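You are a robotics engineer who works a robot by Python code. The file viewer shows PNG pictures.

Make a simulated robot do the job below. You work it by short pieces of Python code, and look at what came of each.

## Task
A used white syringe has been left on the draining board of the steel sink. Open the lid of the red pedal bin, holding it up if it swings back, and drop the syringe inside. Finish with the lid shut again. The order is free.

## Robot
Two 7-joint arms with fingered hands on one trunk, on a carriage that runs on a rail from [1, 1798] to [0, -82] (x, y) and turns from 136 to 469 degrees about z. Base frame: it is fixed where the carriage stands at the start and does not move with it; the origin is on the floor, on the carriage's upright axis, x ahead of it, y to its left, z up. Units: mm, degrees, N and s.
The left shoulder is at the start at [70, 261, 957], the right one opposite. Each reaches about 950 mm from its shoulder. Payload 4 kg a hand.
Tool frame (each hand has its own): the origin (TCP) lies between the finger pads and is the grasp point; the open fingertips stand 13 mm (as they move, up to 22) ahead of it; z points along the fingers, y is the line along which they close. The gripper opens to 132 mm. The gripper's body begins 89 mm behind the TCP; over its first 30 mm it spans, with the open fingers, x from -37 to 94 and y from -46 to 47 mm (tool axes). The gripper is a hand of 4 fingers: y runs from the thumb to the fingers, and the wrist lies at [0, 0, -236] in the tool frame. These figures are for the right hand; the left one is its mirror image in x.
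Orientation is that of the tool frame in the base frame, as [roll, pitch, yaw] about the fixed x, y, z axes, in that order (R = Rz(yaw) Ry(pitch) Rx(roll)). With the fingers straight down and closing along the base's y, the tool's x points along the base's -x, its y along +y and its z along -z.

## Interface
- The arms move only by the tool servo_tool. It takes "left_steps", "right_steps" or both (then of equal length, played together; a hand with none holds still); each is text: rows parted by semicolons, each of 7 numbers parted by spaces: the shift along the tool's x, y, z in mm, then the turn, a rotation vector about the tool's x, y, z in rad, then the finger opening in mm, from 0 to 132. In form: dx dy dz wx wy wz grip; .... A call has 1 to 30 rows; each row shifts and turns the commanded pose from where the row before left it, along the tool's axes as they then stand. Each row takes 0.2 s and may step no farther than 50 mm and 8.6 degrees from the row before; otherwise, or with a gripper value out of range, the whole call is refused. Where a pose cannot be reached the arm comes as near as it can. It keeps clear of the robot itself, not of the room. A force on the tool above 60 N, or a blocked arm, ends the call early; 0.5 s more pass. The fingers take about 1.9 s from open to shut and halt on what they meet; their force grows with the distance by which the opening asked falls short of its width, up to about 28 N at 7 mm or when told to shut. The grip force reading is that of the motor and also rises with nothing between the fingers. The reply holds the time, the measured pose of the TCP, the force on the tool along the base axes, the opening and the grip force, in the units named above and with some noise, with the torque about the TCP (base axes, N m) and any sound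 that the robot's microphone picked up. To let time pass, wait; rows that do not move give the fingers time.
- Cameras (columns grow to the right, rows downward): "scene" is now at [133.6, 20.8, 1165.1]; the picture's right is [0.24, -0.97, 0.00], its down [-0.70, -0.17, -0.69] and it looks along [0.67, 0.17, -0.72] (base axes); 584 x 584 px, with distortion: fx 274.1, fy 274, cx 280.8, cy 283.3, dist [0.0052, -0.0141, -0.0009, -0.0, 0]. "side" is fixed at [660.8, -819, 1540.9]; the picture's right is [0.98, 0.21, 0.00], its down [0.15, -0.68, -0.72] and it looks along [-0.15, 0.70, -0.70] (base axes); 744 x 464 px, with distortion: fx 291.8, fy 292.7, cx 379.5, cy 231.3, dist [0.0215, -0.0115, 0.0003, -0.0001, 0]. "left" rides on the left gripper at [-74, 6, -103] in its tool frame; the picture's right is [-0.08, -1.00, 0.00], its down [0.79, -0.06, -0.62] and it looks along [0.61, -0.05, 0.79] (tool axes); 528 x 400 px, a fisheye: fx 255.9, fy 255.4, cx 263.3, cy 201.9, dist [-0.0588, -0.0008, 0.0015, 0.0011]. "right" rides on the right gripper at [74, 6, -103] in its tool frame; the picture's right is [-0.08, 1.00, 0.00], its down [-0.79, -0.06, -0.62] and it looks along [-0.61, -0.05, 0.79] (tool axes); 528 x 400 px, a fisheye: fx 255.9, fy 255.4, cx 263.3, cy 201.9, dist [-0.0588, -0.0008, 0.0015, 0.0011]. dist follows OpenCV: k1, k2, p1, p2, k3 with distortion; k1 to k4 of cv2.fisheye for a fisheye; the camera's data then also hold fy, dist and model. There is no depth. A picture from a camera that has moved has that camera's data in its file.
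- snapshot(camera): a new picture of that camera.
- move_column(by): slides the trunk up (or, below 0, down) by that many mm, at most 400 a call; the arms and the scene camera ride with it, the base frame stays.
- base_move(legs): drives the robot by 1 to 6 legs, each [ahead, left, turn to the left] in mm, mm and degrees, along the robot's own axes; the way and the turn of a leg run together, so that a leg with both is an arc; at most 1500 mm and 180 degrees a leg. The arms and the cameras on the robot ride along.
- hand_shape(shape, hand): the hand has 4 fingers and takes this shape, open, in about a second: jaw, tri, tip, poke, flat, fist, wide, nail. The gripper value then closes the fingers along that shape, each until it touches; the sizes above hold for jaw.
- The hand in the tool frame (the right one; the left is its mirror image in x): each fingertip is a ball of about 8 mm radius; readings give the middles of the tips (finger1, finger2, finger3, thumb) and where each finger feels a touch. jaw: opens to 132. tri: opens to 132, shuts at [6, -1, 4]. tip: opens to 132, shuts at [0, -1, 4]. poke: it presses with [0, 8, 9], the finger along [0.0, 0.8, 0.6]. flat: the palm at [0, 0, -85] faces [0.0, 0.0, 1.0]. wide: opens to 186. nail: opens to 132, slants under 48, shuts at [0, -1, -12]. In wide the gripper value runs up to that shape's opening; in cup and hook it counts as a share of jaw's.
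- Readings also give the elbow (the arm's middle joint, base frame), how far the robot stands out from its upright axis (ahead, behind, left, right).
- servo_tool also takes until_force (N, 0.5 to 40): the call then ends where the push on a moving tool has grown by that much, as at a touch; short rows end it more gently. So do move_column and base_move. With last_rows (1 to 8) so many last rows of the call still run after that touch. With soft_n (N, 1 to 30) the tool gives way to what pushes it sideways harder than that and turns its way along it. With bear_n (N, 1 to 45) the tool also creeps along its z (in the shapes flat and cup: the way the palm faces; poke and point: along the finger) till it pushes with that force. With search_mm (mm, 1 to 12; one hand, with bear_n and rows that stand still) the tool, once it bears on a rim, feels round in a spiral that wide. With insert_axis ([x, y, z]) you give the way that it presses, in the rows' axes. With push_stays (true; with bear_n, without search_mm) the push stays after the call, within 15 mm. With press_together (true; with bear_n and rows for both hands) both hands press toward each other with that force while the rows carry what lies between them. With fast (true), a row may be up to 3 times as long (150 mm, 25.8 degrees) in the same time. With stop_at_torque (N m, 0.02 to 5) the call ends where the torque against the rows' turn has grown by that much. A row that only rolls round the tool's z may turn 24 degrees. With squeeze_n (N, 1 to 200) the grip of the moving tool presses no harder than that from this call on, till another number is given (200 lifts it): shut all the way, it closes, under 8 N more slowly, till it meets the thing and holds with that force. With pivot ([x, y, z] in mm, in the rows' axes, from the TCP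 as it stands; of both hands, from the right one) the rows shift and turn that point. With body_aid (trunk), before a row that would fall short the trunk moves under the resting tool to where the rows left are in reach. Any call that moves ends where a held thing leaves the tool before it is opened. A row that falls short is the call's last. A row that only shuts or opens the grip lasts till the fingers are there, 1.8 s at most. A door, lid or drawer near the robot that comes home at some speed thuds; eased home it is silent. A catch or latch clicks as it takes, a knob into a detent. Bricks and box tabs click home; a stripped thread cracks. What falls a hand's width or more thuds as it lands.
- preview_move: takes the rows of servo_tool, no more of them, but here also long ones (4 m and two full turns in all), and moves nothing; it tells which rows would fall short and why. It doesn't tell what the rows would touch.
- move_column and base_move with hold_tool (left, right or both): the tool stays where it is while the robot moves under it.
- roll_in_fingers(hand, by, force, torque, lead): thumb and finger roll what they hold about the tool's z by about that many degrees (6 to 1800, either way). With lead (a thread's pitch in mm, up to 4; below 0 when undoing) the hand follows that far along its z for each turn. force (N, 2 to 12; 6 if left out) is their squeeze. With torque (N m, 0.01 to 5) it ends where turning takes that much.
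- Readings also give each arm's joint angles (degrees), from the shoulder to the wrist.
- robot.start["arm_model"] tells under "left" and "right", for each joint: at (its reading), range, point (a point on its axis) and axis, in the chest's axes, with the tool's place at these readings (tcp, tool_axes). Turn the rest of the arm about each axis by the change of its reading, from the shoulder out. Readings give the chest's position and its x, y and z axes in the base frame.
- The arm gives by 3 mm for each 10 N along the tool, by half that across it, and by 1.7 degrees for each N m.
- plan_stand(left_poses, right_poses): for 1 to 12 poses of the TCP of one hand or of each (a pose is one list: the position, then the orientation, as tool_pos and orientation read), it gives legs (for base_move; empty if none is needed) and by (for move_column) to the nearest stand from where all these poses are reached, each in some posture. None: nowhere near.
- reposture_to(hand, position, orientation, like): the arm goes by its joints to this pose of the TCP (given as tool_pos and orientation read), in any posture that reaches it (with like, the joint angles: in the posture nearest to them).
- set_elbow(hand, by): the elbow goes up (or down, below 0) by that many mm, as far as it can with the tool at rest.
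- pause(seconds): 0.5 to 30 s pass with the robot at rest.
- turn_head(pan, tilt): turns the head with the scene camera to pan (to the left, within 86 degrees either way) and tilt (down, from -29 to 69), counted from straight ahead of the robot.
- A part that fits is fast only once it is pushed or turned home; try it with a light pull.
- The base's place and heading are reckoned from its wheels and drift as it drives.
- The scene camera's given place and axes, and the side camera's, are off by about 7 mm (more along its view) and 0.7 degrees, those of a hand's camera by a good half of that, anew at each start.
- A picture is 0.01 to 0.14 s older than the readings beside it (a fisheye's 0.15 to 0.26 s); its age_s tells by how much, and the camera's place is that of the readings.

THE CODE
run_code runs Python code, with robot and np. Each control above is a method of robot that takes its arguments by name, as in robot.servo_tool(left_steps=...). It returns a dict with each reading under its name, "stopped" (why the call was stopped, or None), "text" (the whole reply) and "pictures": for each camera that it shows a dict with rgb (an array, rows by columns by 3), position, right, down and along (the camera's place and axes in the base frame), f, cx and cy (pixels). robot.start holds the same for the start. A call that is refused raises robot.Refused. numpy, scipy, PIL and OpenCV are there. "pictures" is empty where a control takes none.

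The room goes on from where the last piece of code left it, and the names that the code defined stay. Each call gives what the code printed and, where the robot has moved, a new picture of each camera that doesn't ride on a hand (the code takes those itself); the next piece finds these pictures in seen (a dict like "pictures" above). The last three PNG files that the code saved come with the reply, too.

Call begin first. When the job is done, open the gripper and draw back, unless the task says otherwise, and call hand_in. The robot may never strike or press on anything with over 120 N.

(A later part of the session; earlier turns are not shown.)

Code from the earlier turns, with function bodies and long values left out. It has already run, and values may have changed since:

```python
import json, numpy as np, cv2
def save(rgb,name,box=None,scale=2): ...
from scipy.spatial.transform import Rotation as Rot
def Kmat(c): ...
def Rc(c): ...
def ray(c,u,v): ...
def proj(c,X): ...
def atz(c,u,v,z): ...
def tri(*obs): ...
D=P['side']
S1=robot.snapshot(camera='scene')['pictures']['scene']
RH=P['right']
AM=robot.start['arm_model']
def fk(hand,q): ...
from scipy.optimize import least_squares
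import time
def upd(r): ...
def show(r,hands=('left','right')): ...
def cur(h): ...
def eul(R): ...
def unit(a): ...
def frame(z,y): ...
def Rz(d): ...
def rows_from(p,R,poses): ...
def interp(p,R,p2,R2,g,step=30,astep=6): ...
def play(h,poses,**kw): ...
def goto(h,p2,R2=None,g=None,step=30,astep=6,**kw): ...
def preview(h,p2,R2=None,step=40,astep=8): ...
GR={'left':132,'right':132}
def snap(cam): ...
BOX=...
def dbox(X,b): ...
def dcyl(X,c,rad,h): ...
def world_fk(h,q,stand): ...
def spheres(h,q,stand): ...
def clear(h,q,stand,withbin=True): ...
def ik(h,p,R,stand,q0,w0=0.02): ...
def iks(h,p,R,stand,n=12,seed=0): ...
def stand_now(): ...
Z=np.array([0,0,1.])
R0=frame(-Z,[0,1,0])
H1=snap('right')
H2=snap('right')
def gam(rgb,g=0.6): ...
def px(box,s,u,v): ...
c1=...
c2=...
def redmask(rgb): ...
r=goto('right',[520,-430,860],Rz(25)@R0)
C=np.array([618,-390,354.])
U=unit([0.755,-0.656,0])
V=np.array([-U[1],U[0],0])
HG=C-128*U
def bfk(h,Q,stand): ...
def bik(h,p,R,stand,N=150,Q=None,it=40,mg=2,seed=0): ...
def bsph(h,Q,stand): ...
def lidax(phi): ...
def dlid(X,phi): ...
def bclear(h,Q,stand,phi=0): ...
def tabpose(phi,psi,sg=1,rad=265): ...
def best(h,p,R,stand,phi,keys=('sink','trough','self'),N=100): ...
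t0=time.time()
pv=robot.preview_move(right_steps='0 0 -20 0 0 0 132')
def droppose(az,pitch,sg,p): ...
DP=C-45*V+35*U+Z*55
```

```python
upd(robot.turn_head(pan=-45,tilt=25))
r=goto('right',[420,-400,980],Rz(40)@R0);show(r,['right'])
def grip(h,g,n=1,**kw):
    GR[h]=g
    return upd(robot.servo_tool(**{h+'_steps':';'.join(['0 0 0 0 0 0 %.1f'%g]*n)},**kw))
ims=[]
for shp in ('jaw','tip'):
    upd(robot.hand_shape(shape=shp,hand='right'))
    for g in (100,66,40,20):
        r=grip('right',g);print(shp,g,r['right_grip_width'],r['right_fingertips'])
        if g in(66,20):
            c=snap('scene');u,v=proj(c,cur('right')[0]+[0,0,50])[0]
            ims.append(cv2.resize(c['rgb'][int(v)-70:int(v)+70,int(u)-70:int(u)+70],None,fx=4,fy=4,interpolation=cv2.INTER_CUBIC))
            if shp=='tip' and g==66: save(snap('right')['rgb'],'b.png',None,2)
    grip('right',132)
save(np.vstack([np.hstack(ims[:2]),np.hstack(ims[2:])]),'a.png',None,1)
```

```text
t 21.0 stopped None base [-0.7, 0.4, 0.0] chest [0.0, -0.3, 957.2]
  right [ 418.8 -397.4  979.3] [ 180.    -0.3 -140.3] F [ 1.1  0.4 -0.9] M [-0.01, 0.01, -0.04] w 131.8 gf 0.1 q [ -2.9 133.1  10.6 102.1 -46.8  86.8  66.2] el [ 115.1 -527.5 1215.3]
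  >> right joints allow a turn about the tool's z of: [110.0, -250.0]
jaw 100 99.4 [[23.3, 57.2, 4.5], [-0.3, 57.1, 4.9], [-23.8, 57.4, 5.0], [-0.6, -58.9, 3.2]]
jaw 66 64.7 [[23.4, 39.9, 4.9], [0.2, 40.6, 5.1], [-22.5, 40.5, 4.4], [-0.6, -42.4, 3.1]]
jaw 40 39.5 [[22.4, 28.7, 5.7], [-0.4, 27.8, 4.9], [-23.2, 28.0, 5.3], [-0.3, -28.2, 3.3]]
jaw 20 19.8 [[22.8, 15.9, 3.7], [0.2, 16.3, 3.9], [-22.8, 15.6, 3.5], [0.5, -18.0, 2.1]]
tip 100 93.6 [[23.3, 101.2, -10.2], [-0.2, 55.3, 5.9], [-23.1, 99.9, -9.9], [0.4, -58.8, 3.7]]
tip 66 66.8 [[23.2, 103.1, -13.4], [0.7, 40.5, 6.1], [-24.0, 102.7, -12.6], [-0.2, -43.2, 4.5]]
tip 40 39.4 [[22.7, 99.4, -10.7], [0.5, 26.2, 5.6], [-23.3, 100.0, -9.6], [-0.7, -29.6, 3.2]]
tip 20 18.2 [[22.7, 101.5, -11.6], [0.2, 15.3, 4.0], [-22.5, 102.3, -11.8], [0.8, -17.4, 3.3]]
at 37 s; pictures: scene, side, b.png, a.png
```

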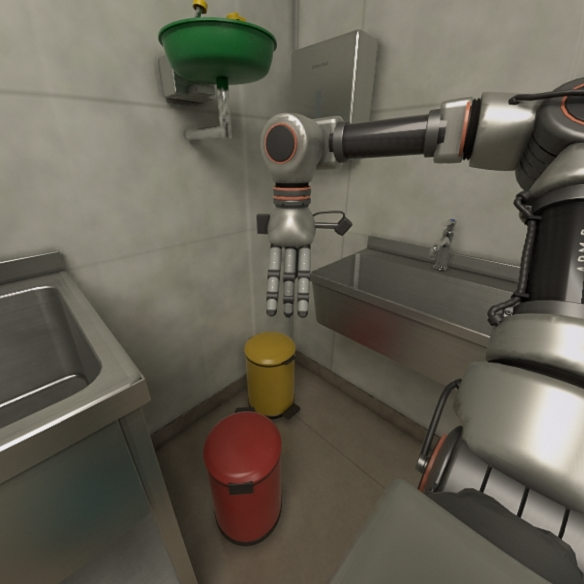

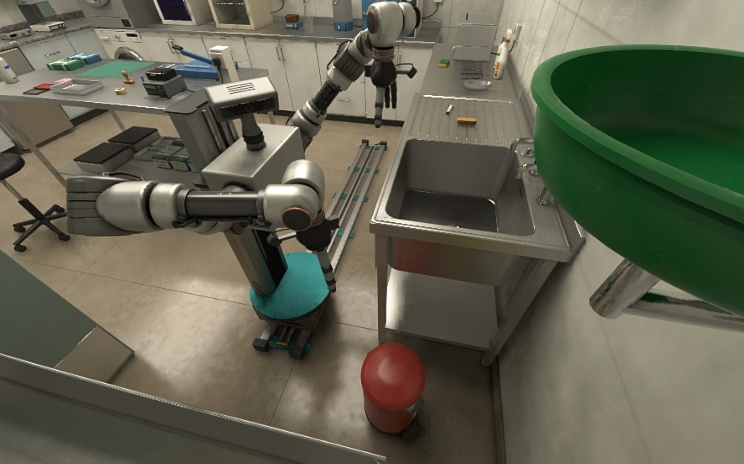

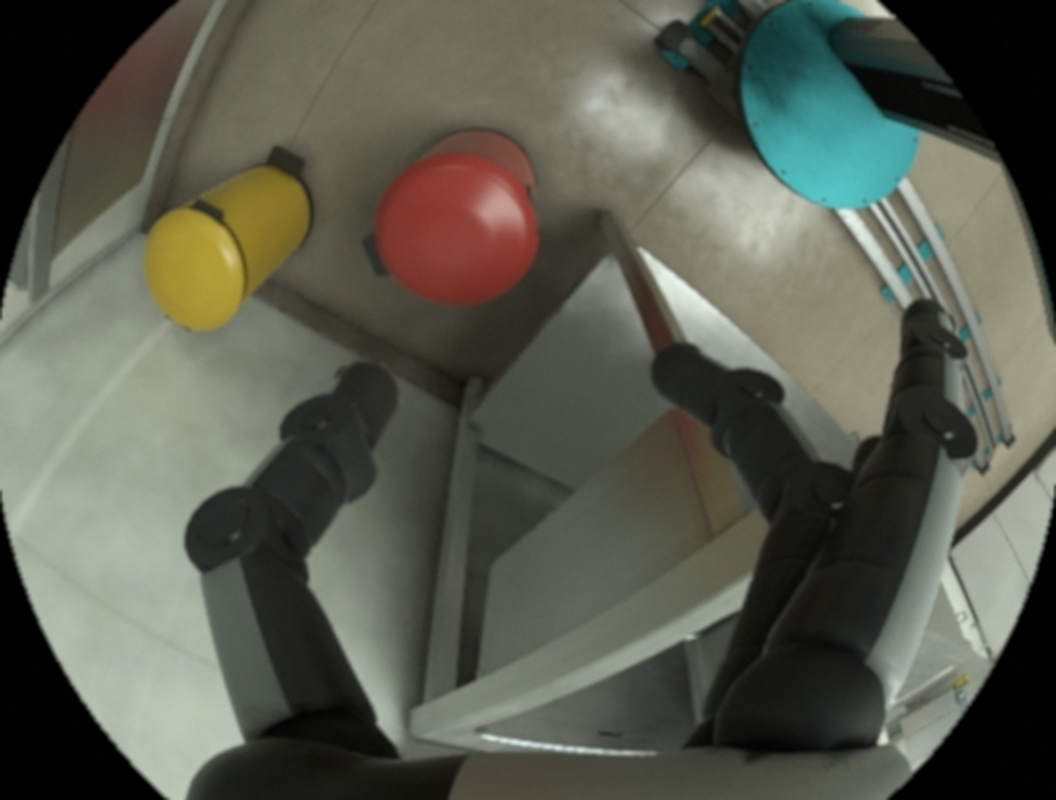

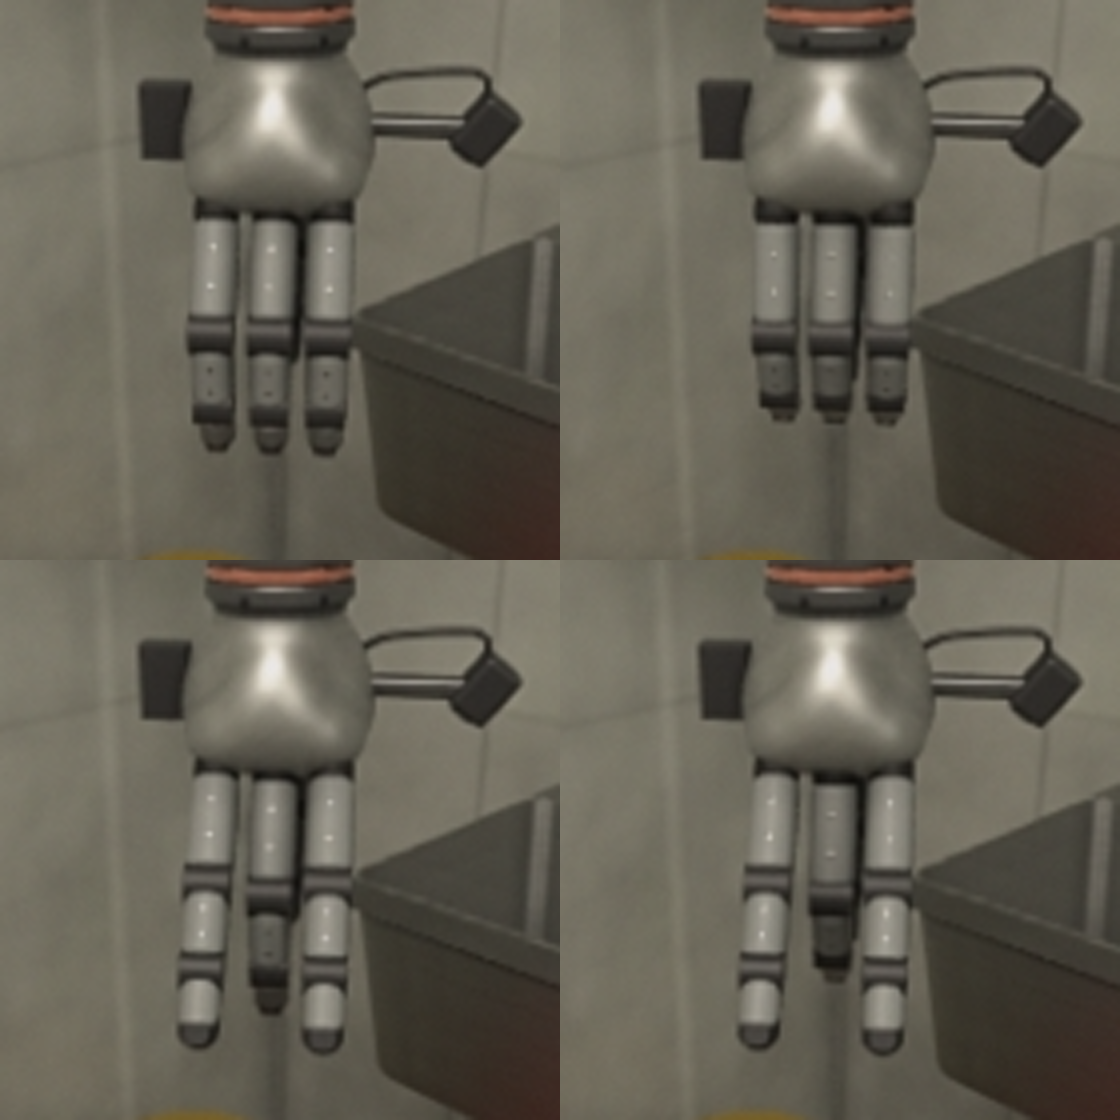

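```python
upd(robot.hand_shape(shape='jaw',hand='right'))
print('table legs',atz(D,152/2,392/2,0),atz(D,50/2,500/2,0),atz(D,180/2,430/2,0))
SY=np.array([699,820,905.])
lo,hi=np.array(AM['right']['range']).T
for by in (950,1100):
  for cz in (1150,1300):
    for sg in (1,-1):
        st=(0,by,0,cz);Q=bik('right',SY,frame(-Z,[sg,0,0]),st,150)
        if not len(Q): print(by,cz,sg,None);continue
        o=bclear('right',Q,st);m=np.minimum(np.minimum(Q-lo,hi-Q).min(1),np.min([o['sink'],o['self']],0)/2)
        for i in np.argsort(-m)[:2]: print(by,cz,sg,round(m[i]),Q[i].round(),bfk('right',Q[i:i+1],st)[2][0,3])
```

```text
table legs [-2290.7   600.1     0. ] [-2073.7    15.4     0. ] [-1953.6   421.7     0. ]
950 1150 1 36 [ 100.   17. -108.   74.  103.  -78.   54.] [ 432.2  611.8 1202. ]
950 1150 1 36 [  99.   17. -106.   74.  102.  -79.   55.] [ 432.5  609.9 1196.7]
950 1150 -1 34 [  97.   15. -109.   49.  -74.   81.   31.] [ 436.2  620.6 1182.1]
950 1150 -1 33 [  96.   15. -109.   49.  -74.   82.   31.] [ 436.3  620.4 1181.3]
950 1300 1 36 [ 79.  15. -98.  67.  85. -76.  53.] [ 430.5  622.5 1226.4]
950 1300 1 36 [  84.   14. -108.   67.   93.  -70.   53.] [ 436.3  629.  1254.5]
950 1300 -1 36 [  77.   15.  -94.   67.   81.  -78. -127.] [ 427.3  621.5 1212.5]
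950 1300 -1 35 [ 78.  12. -96.  40. -91.  76.  28.] [ 432.4  639.2 1222.3]
1100 1150 1 34 [ 102.   32. -113.   78.  104.  -77.   43.] [ 397.7  669.  1209.5]
1100 1150 1 34 [  98.   33. -105.   78.   99.  -81.   44.] [ 397.2  662.1 1188.7]
1100 1150 -1 32 [  95.   31. -105.   53.  -79.   83.   21.] [ 403.5  671.5 1173.7]
1100 1150 -1 32 [  95.   31. -104.   53.  -79.   83.   21.] [ 403.5  671.4 1173.1]
1100 1300 1 36 [  86.   29. -110.   72.   93.  -68.   43.] [ 408.1  683.4 1263.9]
1100 1300 1 36 [  85.   29. -108.   72.   92.  -69.   43.] [ 407.   682.  1259.6]
1100 1300 -1 36 [  81.   28. -103.   46.  -84.   72.   18.] [ 408.3  692.  1238.7]
1100 1300 -1 36 [  81.   28. -102.   46.  -84.   72.   18.] [ 408.2  691.9 1238.2]
at 38 s; pictures: scene, side
```

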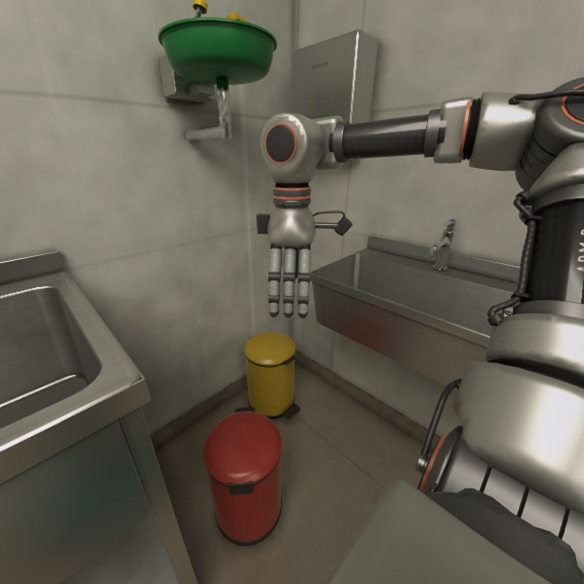

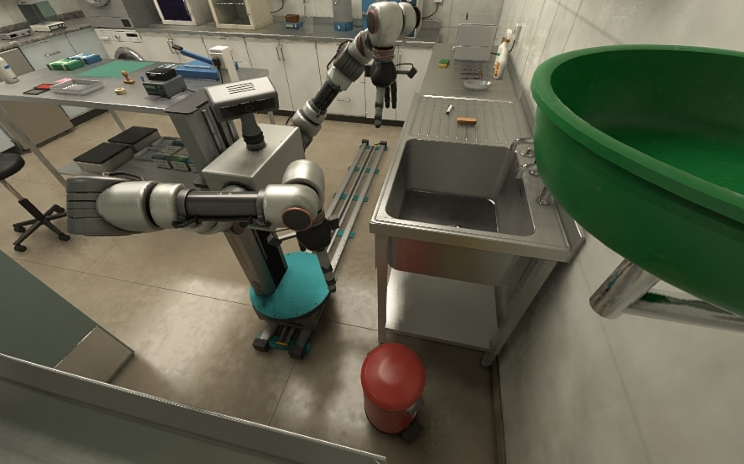

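```python
r=upd(robot.move_column(by=290));show(r)
upd(robot.turn_head(pan=10,tilt=30))
r=upd(robot.base_move(legs=[[0,1000,0]]));show(r)
upd(robot.turn_head(pan=-12,tilt=40))
S4=snap('scene')
u,v=proj(S4,SY)[0];save(S4['rgb'],'a.png',(int(u)-70,int(v)-50,int(u)+70,int(v)+50),7)
```

```text
t 42.5 stopped None base [-0.7, 0.4, 0.0] chest [1.0, 0.5, 1246.5]
  left [ 477.3   83.3 1451.1] [-180.     0.  -179.9] F [-0.2  0.6  0.3] M [0.02, 0.0, -0.03] w 131.9 gf 0.1 q [ 140.9   14.4 -104.7   57.6  -46.7  115.1  -43.2] el [ 310.2  323.5 1528.1]
  right [ 419.3 -399.1 1268. ] [ 180.    -0.3 -140.3] F [0.1 1.4 0.1] M [-0.01, 0.01, 0.01] w 131.5 gf 0.1 q [ -3.  132.9  10.7 102.1 -47.   86.9  66.3] el [ 115.8 -529.7 1501. ]
t 49.4 stopped None base [0.8, 981.3, -0.7] chest [0.5, 977.6, 1245.9]
  left [ 478.5 1056.1 1452.4] [-180.     0.   179.5] F [ 0.2 -0.1  0.3] M [0.02, 0.02, -0.04] w 131.9 gf 0.1 q [ 141.    14.3 -104.7   57.5  -46.7  115.2  -43.3] el [ 311.8 1298.9 1528.2]
  right [ 416.8  574.3 1268.5] [-180.    -0.2 -140.7] F [0.8 0.7 0. ] M [-0.02, 0.0, -0.02] w 131.5 gf 0.1 q [ -2.9 133.   10.7 102.  -46.9  86.9  66.3] el [ 108.3  447.9 1503.6]
at 51 s; pictures: scene, side, a.png
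```

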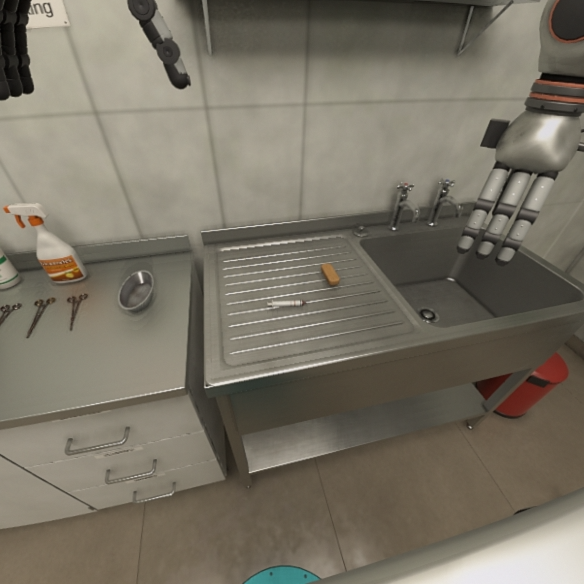

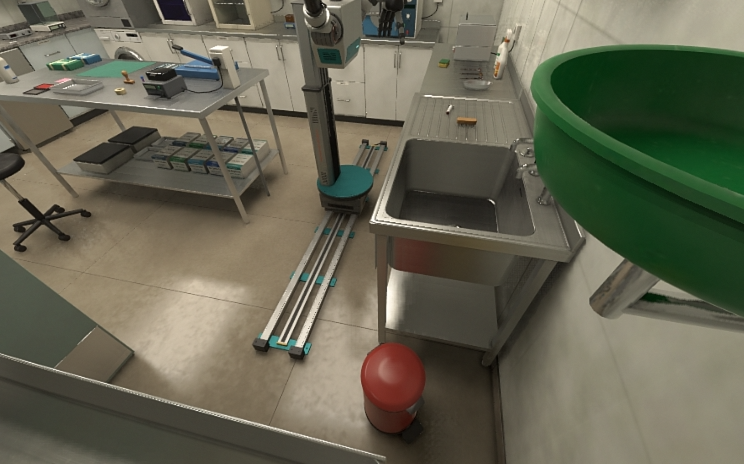

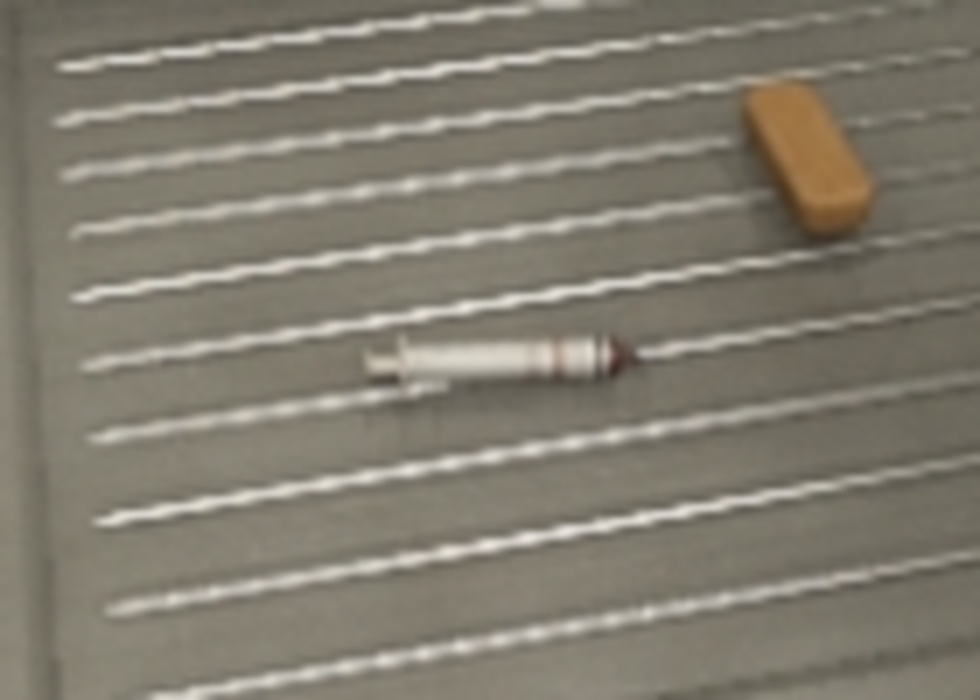

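```python
def atx(c,u,v,x):
    o,d=ray(c,u,v); return o+d*(x-o[0])/d[0]
print('bracket',atx(S4,210,53,1085),atx(S4,461,53,1085),atx(S4,330,25,1085))
u0,v0=int(u)-70,int(v)-50
print(atz(S4,*px((u0,v0),7,365,365),905),atz(S4,*px((u0,v0),7,640,355),905))
Rg=frame(-Z,[1,0,0])
st=stand_now();pH=np.array([520,700,1170.])
Q=bik('right',pH,Rg,st,Q=[[90,25,-100,95,90,-80,50]]);print(Q,bfk('right',Q,st)[2][0,3])
r=upd(robot.reposture_to(hand='right',position=list(map(float,pH)),orientation=eul(Rg),like=list(map(float,Q[0]))));show(r)
```

```text
bracket [1085.   937.8 1464.8] [1085.   183.8 1469.3] [1085.   615.6 1523. ]
[707.5 875.  905. ] [688.6 761.7 905. ]
[[112.1  51.5 -90.1 116.5 110.2 -99.1  65.9]] [ 301.7  442.2 1343.5]
t 55.0 stopped None base [0.8, 981.6, -0.7] chest [1.4, 977.5, 1246.2]
  left [ 479.  1057.9 1452.2] [-180.     0.   179.5] F [-0.4 -0.4  0.1] M [0.01, -0.06, -0.04] w 131.9 gf 0.2 q [ 141.1   14.1 -104.8   57.1  -46.5  115.4  -43.5] el [ 310.5 1298.2 1529.2]
  right [ 519.7  699.7 1171. ] [-179.9   -0.2   89.9] F [0.  0.5 1.4] M [-0.03, 0.01, -0.01] w 131.5 gf 0.0 q [ 109.7   51.7  -86.7  116.6  109.7 -100.8   66.7] el [ 304.6  439.6 1333.8]
at 55 s; pictures: scene, side
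```

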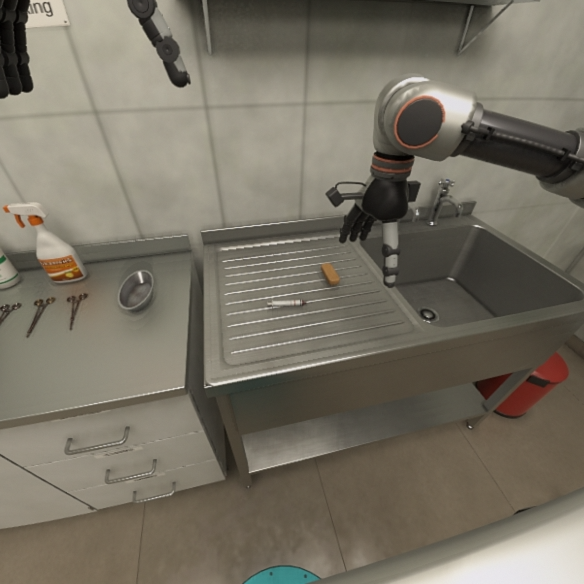

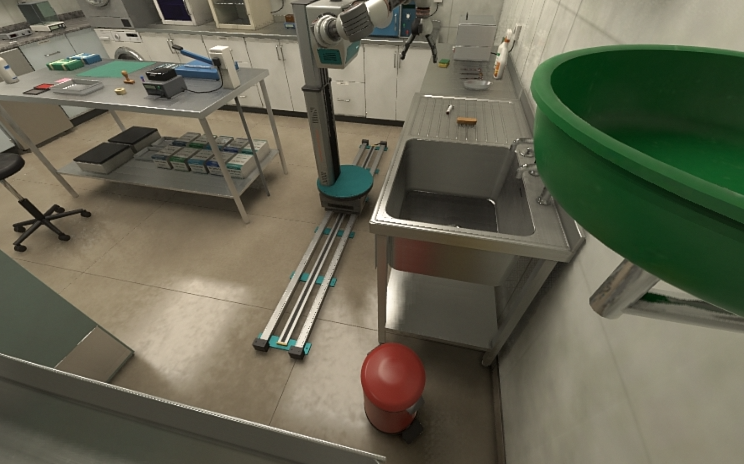

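```python
Rg=Rz(-9.4)@frame(-Z,[1,0,0])
r=goto('right',[650,830,1030],Rg,g=70);show(r,['right'])
upd(robot.pause(seconds=0.5));G1=snap('right');save(G1['rgb'],'a.png',None,2)
r=goto('right',[699,818,975],Rg,g=60);show(r,['right'])
upd(robot.pause(seconds=0.5));G2=snap('right');save(G2['rgb'],'b.png',None,2)
```

```text
t 57.2 stopped None base [0.8, 981.6, -0.7] chest [0.5, 978.4, 1243.3]
  right [ 651.8  829.3 1031.4] [179.9   0.1  80.9] F [ 0.   0.  -0.4] M [-0.04, -0.03, 0.0] w 69.3 gf 0.0 q [ 96.1  25.4 -95.3  88.9  95.6 -87.6  71.6] el [ 413.1  580.6 1278.4]
  >> right joints allow a turn about the tool's z of: [100.0, -240.0]
t 58.9 stopped None base [0.8, 981.6, -0.7] chest [1.1, 978.2, 1243.5]
  right [697.3 816.1 972.6] [-180.     0.    80.4] F [ 0.6  0.1 -0.4] M [0.0, 0.03, 0.02] w 59.0 gf 0.1 q [ 90.3  21.  -96.4  75.4  91.9 -84.1  63.3] el [ 425.3  608.3 1239.5]
  >> right joints allow a turn about the tool's z of: [110.0, -230.0]
at 59 s; pictures: scene, side, a.png, b.png
```

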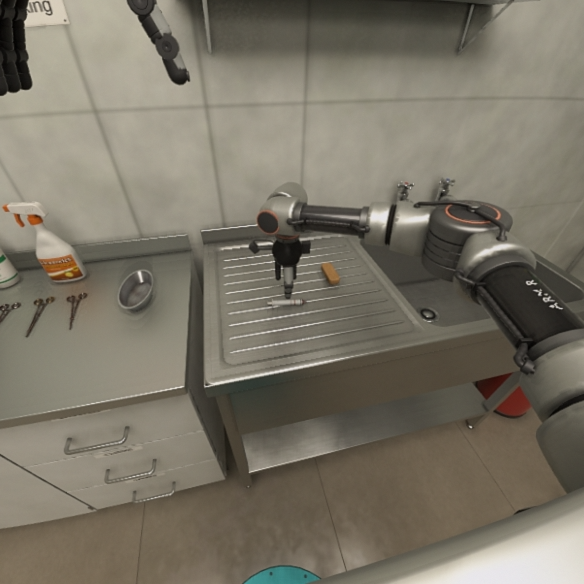

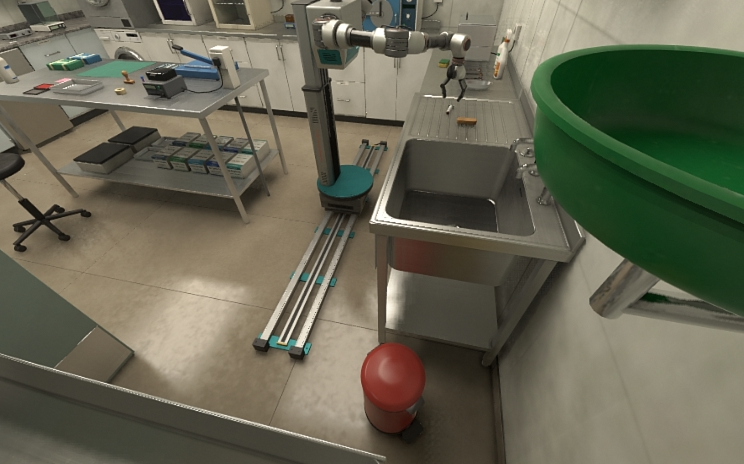

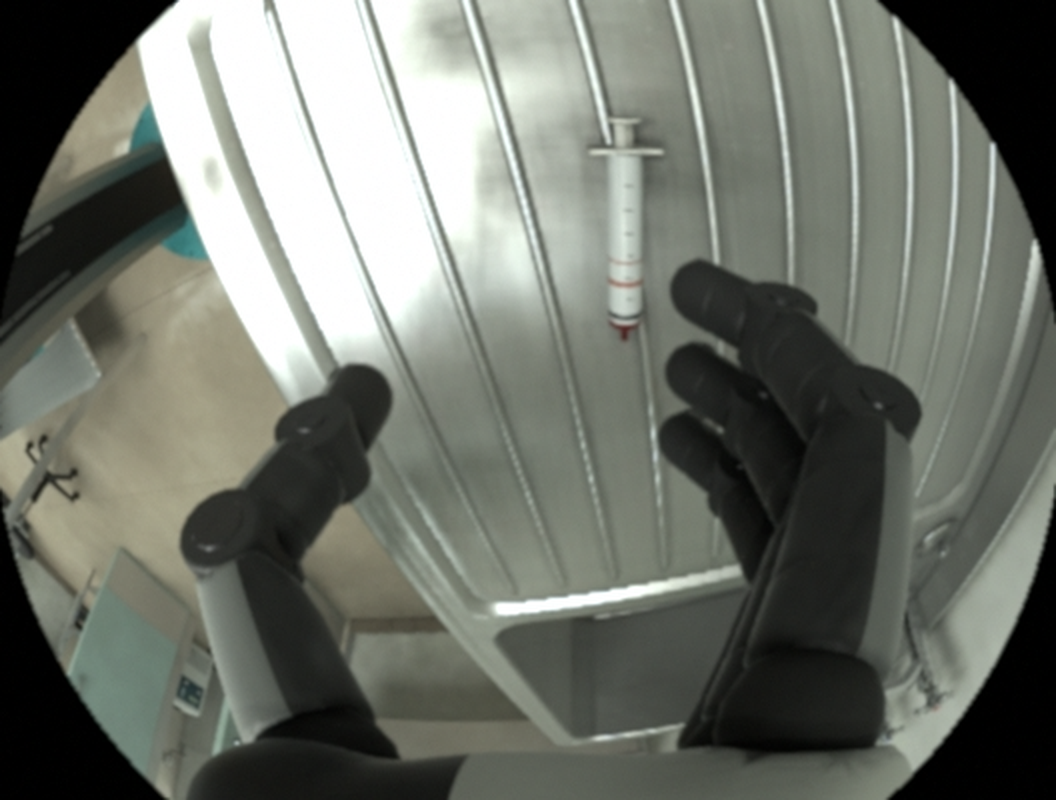

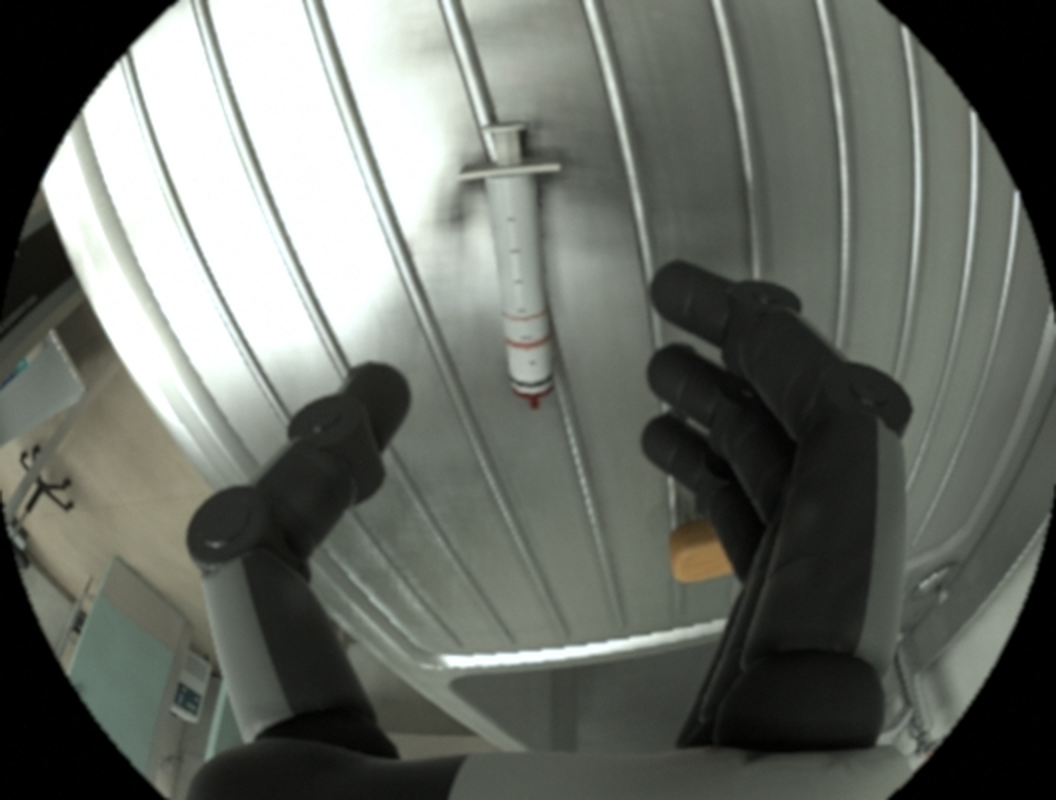

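```python
def h2(u,v): return (u+.5)/2-.5,(v+.5)/2-.5
tip=tri((G1,*h2(625,339)),(G2,*h2(534,407)));print('tip',tip)
pl=tri((G1,*h2(624,121)),(G2,*h2(504,128)));print('plunger',pl)
f1=tri((G1,*h2(590,152)),(G2,*h2(459,176)));f2=tri((G1,*h2(663,152)),(G2,*h2(560,166)));print('flange',f1,f2)
rg=tri((G1,*h2(625,284)),(G2,*h2(528,345)));print('ring top',rg)
for z in (900,905,910):
    a,b=atz(G2,*h2(497,250),z),atz(G2,*h2(540,246),z);print(z,a,b,np.linalg.norm(a-b),(a+b)/2)
```

```text
tip (array([687. , 762.7, 912.3]), array([0.2, 0.2]))
plunger (array([704.3, 873.5, 914.3]), array([0.5, 0.5]))
flange (array([686.8, 862.1, 916.7]), array([0.3, 0.3])) (array([718.2, 857.3, 916.9]), array([0.4, 0.4]))
ring top (array([691.6, 792.9, 912.2]), array([0.4, 0.4]))
900 [689.  828.1 900. ] [704.6 825.8 900. ] 15.792879524179108 [696.8 827.  900. ]
905 [689.7 829.9 905. ] [704.9 827.6 905. ] 15.34574250480825 [697.3 828.8 905. ]
910 [690.5 831.6 910. ] [705.2 829.5 910. ] 14.89860548543739 [697.9 830.6 910. ]
at 59 s; pictures: none, as the robot has not moved
```

```python
Rg=Rz(-8.9)@frame(-Z,[1,0,0])
r=goto('right',[696,817,940],Rg,g=34,step=12);r=grip('right',34);show(r,['right'])
G3=snap('right');save(G3['rgb'],'a.png',(150,60,400,300),4)
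p,R=cur('right');print(r['right_fingertips'])
print([ (p+R@np.array(f)) for f in r['right_fingertips']])
```

```text
t 60.9 stopped None base [0.8, 981.6, -0.7] chest [0.3, 978.3, 1250.4]
  right [696.1 818.1 940. ] [-179.8    0.2   80.9] F [0.2 0.2 0. ] M [0.01, -0.03, -0.02] w 33.0 gf 0.0 q [ 87.   20.5 -97.4  74.6  89.6 -81.4  62.8] el [ 428.5  612.1 1230.6]
  >> left_mean force: [0.26, -0.04, 0.09]
  >> right_mean force: [0.1, 0.17, 0.28]
  >> right joints allow a turn about the tool's z of: [110.0, -230.0]
[[22.8, 25.0, 5.1], [-0.4, 24.6, 5.0], [-22.9, 24.8, 5.0], [-0.2, -26.0, 4.5]]
[array([724.4, 836.6, 934.7]), array([720.3, 813.8, 934.9]), array([716.9, 791.6, 935. ]), array([670.4, 822. , 935.6])]
at 61 s; pictures: scene, side, a.png
```

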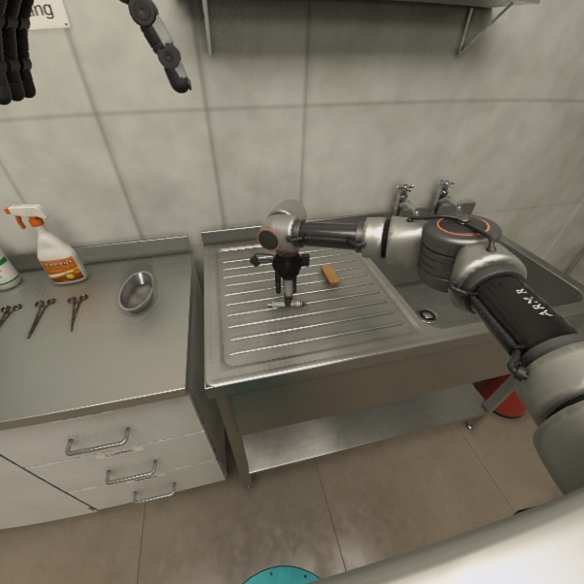

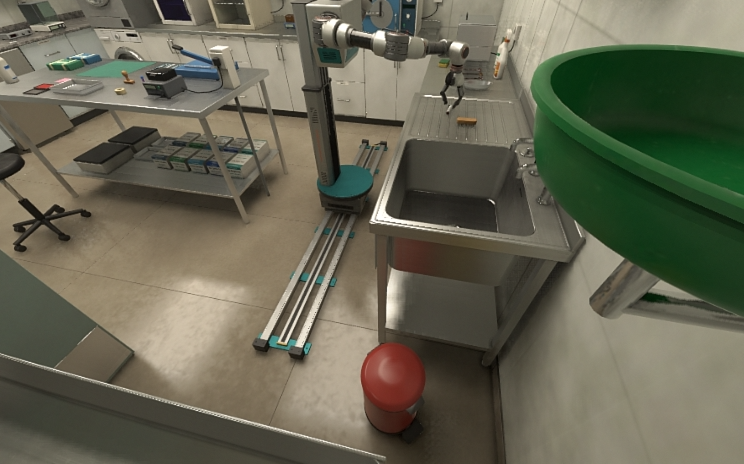

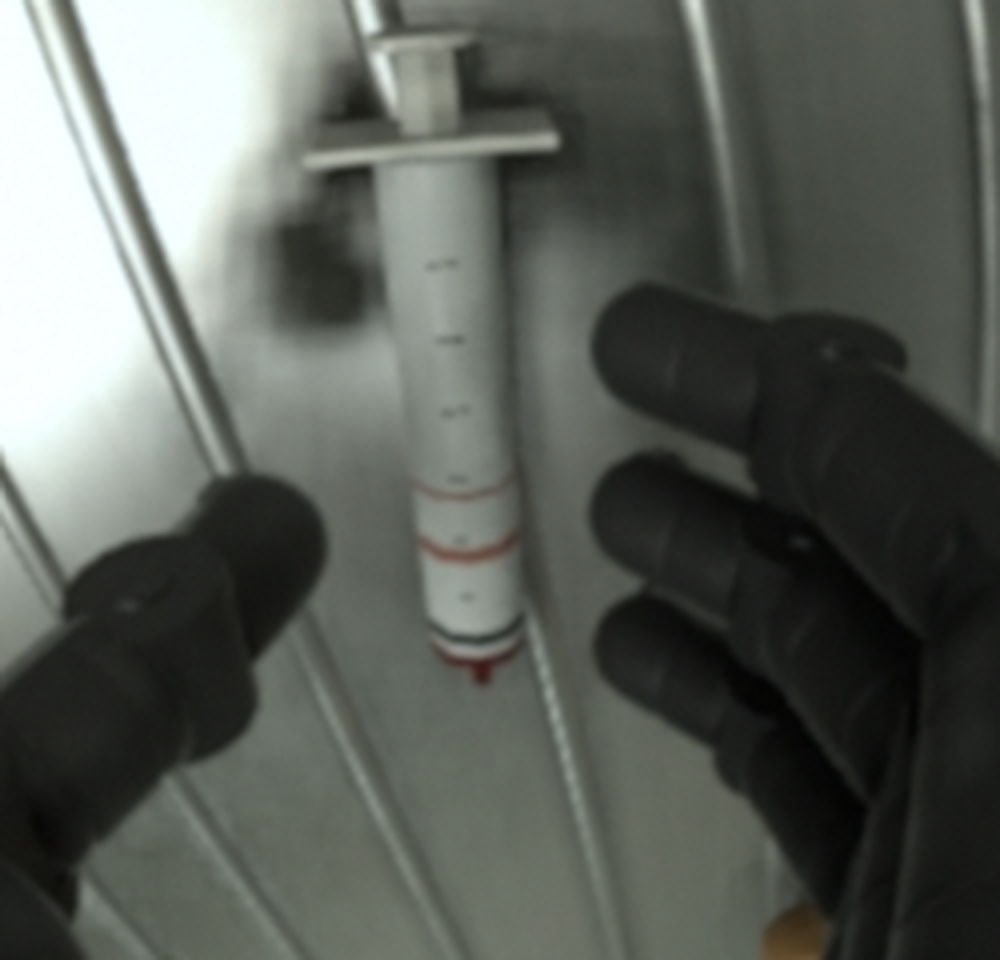

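```python
r=goto('right',[696,818,903],Rg,g=34,step=2.5,until_force=3);show(r,['right'])
G4=snap('right');save(G4['rgb'],'a.png',(150,60,400,300),4)
```

```text
t 64.2 stopped stopped in row 14 (right hand): the force on the tool changed by as much as was asked; the commanded pose now lies on the row's line, as far along as the tool got base [0.8, 981.6, -0.7] chest [0.1, 978.4, 1250.4]
  right [696.3 818.2 909.7] [-179.9    0.2   80.8] F [ 0.1 -0.6  0.8] M [0.02, 0.0, 0.02] w 33.3 gf 0.0 q [ 84.2  19.9 -97.8  73.2  87.7 -79.3  62.3] el [ 426.   615.7 1208.8]
  >> right_touch: [[25.8, 24.4, 15.2], -, -, -]
  >> right joints allow a turn about the tool's z of: [110.0, -230.0]
  >> stopped in row 14 (right hand): the force on the tool changed by as much as was asked; the commanded pose now lies on the row's line, as far along as the tool got
at 64 s; pictures: scene, side, a.png
```

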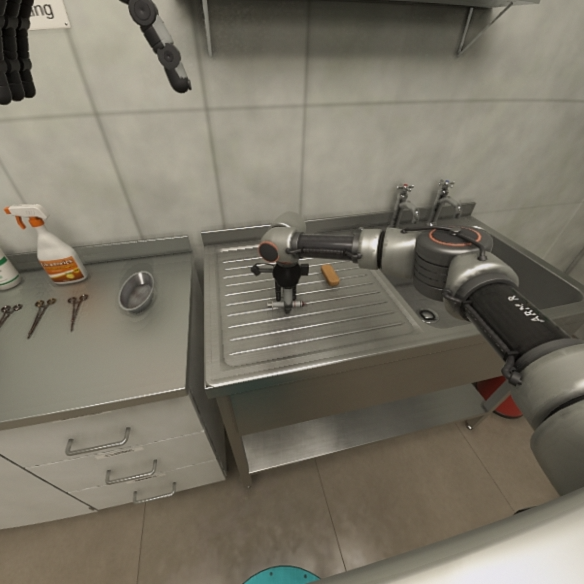

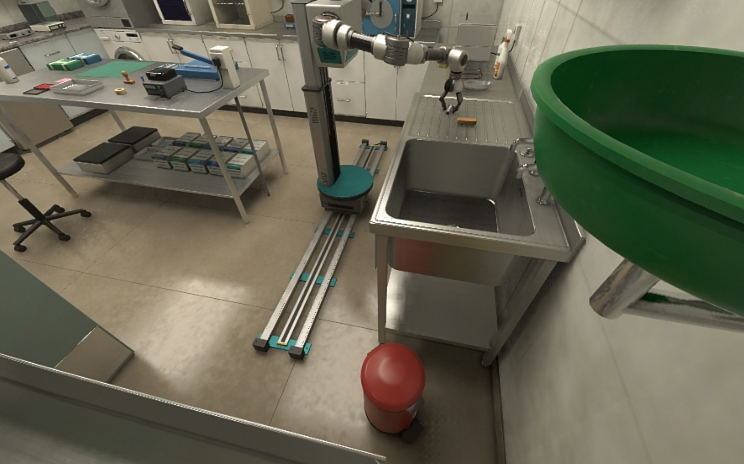

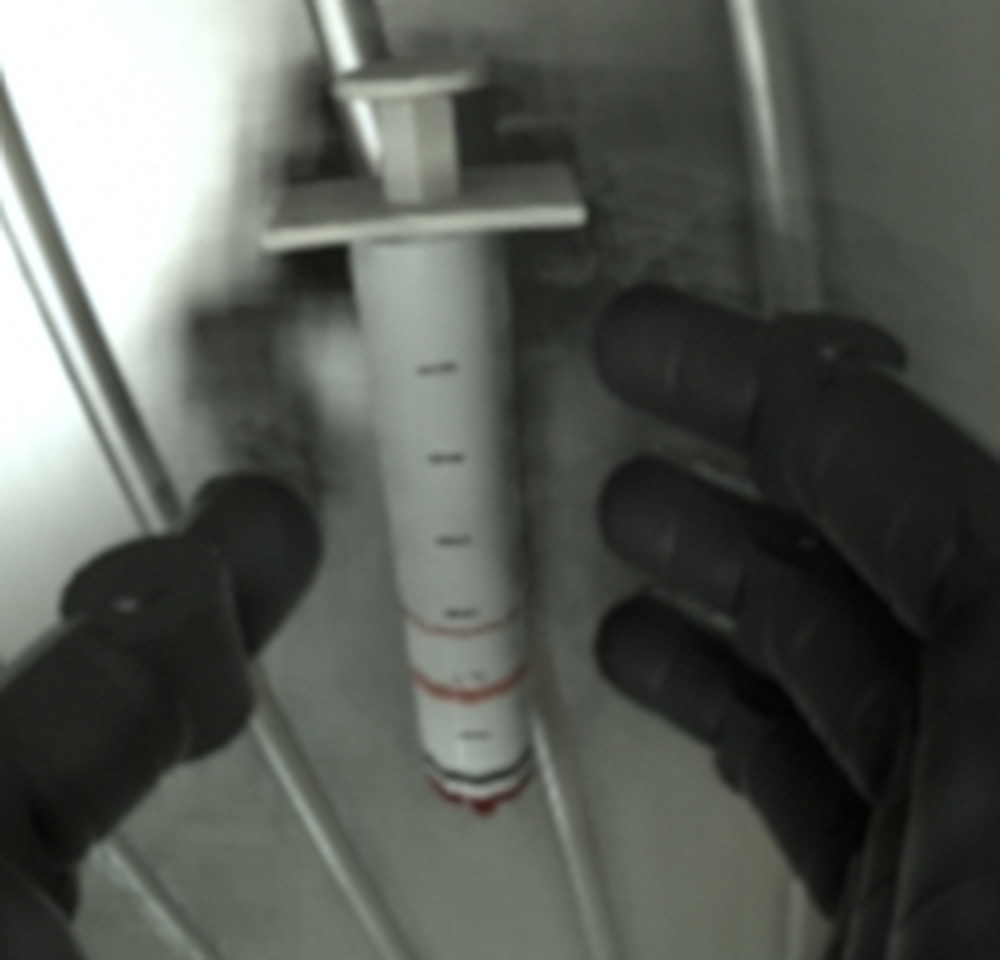

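```python
GR['right']=0
r=upd(robot.servo_tool(right_steps='0 0 0 0 0 0 24;0 0 0 0 0 0 18;0 0 0 0 0 0 0;0 0 0 0 0 0 0;0 0 0 0 0 0 0',squeeze_n=14));show(r,['right']);print(r['right_fingertips'])
save(snap('right')['rgb'],'a.png',(150,60,400,300),4)
p,R=cur('right')
r=goto('right',p+[0,0,40],R,step=8);show(r,['right']);print(r['right_fingertips'])
upd(robot.pause(seconds=0.5))
G5=snap('right');save(G5['rgb'],'b.png',(150,60,400,300),4)
```

```text
t 66.0 stopped None base [0.8, 981.6, -0.7] chest [0.1, 978.3, 1250.4]
  right [696.4 818.2 909.9] [-179.9    0.2   80.8] F [ 0.6 -0.2  1.1] M [-0.04, -0.04, 0.0] w 17.0 gf 14.0 q [ 84.3  19.9 -97.8  73.1  87.7 -79.3  62.3] el [ 426.   615.7 1208.8]
  >> left_mean force: [0.01, 0.19, -0.17]
  >> right_mean force: [0.24, 0.16, 0.7]
  >> right_touch: [[23.4, 9.2, 5.9], [-0.1, 8.8, 6.3], [-22.8, 8.8, 5.4], [-0.3, -6.5, 3.4]]
  >> right joints allow a turn about the tool's z of: [110.0, -230.0]
[[23.0, 14.2, 4.7], [0.0, 15.2, 4.0], [-22.6, 14.8, 4.9], [0.4, -14.7, 2.0]]
t 67.4 stopped None base [0.8, 981.6, -0.7] chest [-0.0, 978.3, 1250.4]
  right [697.2 816.2 952.2] [-179.8    0.2   80.9] F [-0.1 -0.7  0. ] M [-0.01, -0.01, -0.01] w 16.8 gf 13.9 q [ 87.2  20.9 -95.7  75.   89.3 -83.1  62.8] el [ 427.8  605.4 1230.1]
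  >> right_touch: [[22.4, 8.6, 6.1], [-0.2, 8.8, 5.6], [-23.0, 9.2, 5.8], [-0.2, -7.1, 3.8]]
  >> right joints allow a turn about the tool's z of: [110.0, -230.0]
[[23.0, 14.2, 4.7], [0.0, 15.2, 4.0], [-22.6, 14.8, 4.9], [0.4, -14.7, 2.0]]
at 68 s; pictures: scene, side, a.png, b.png
```

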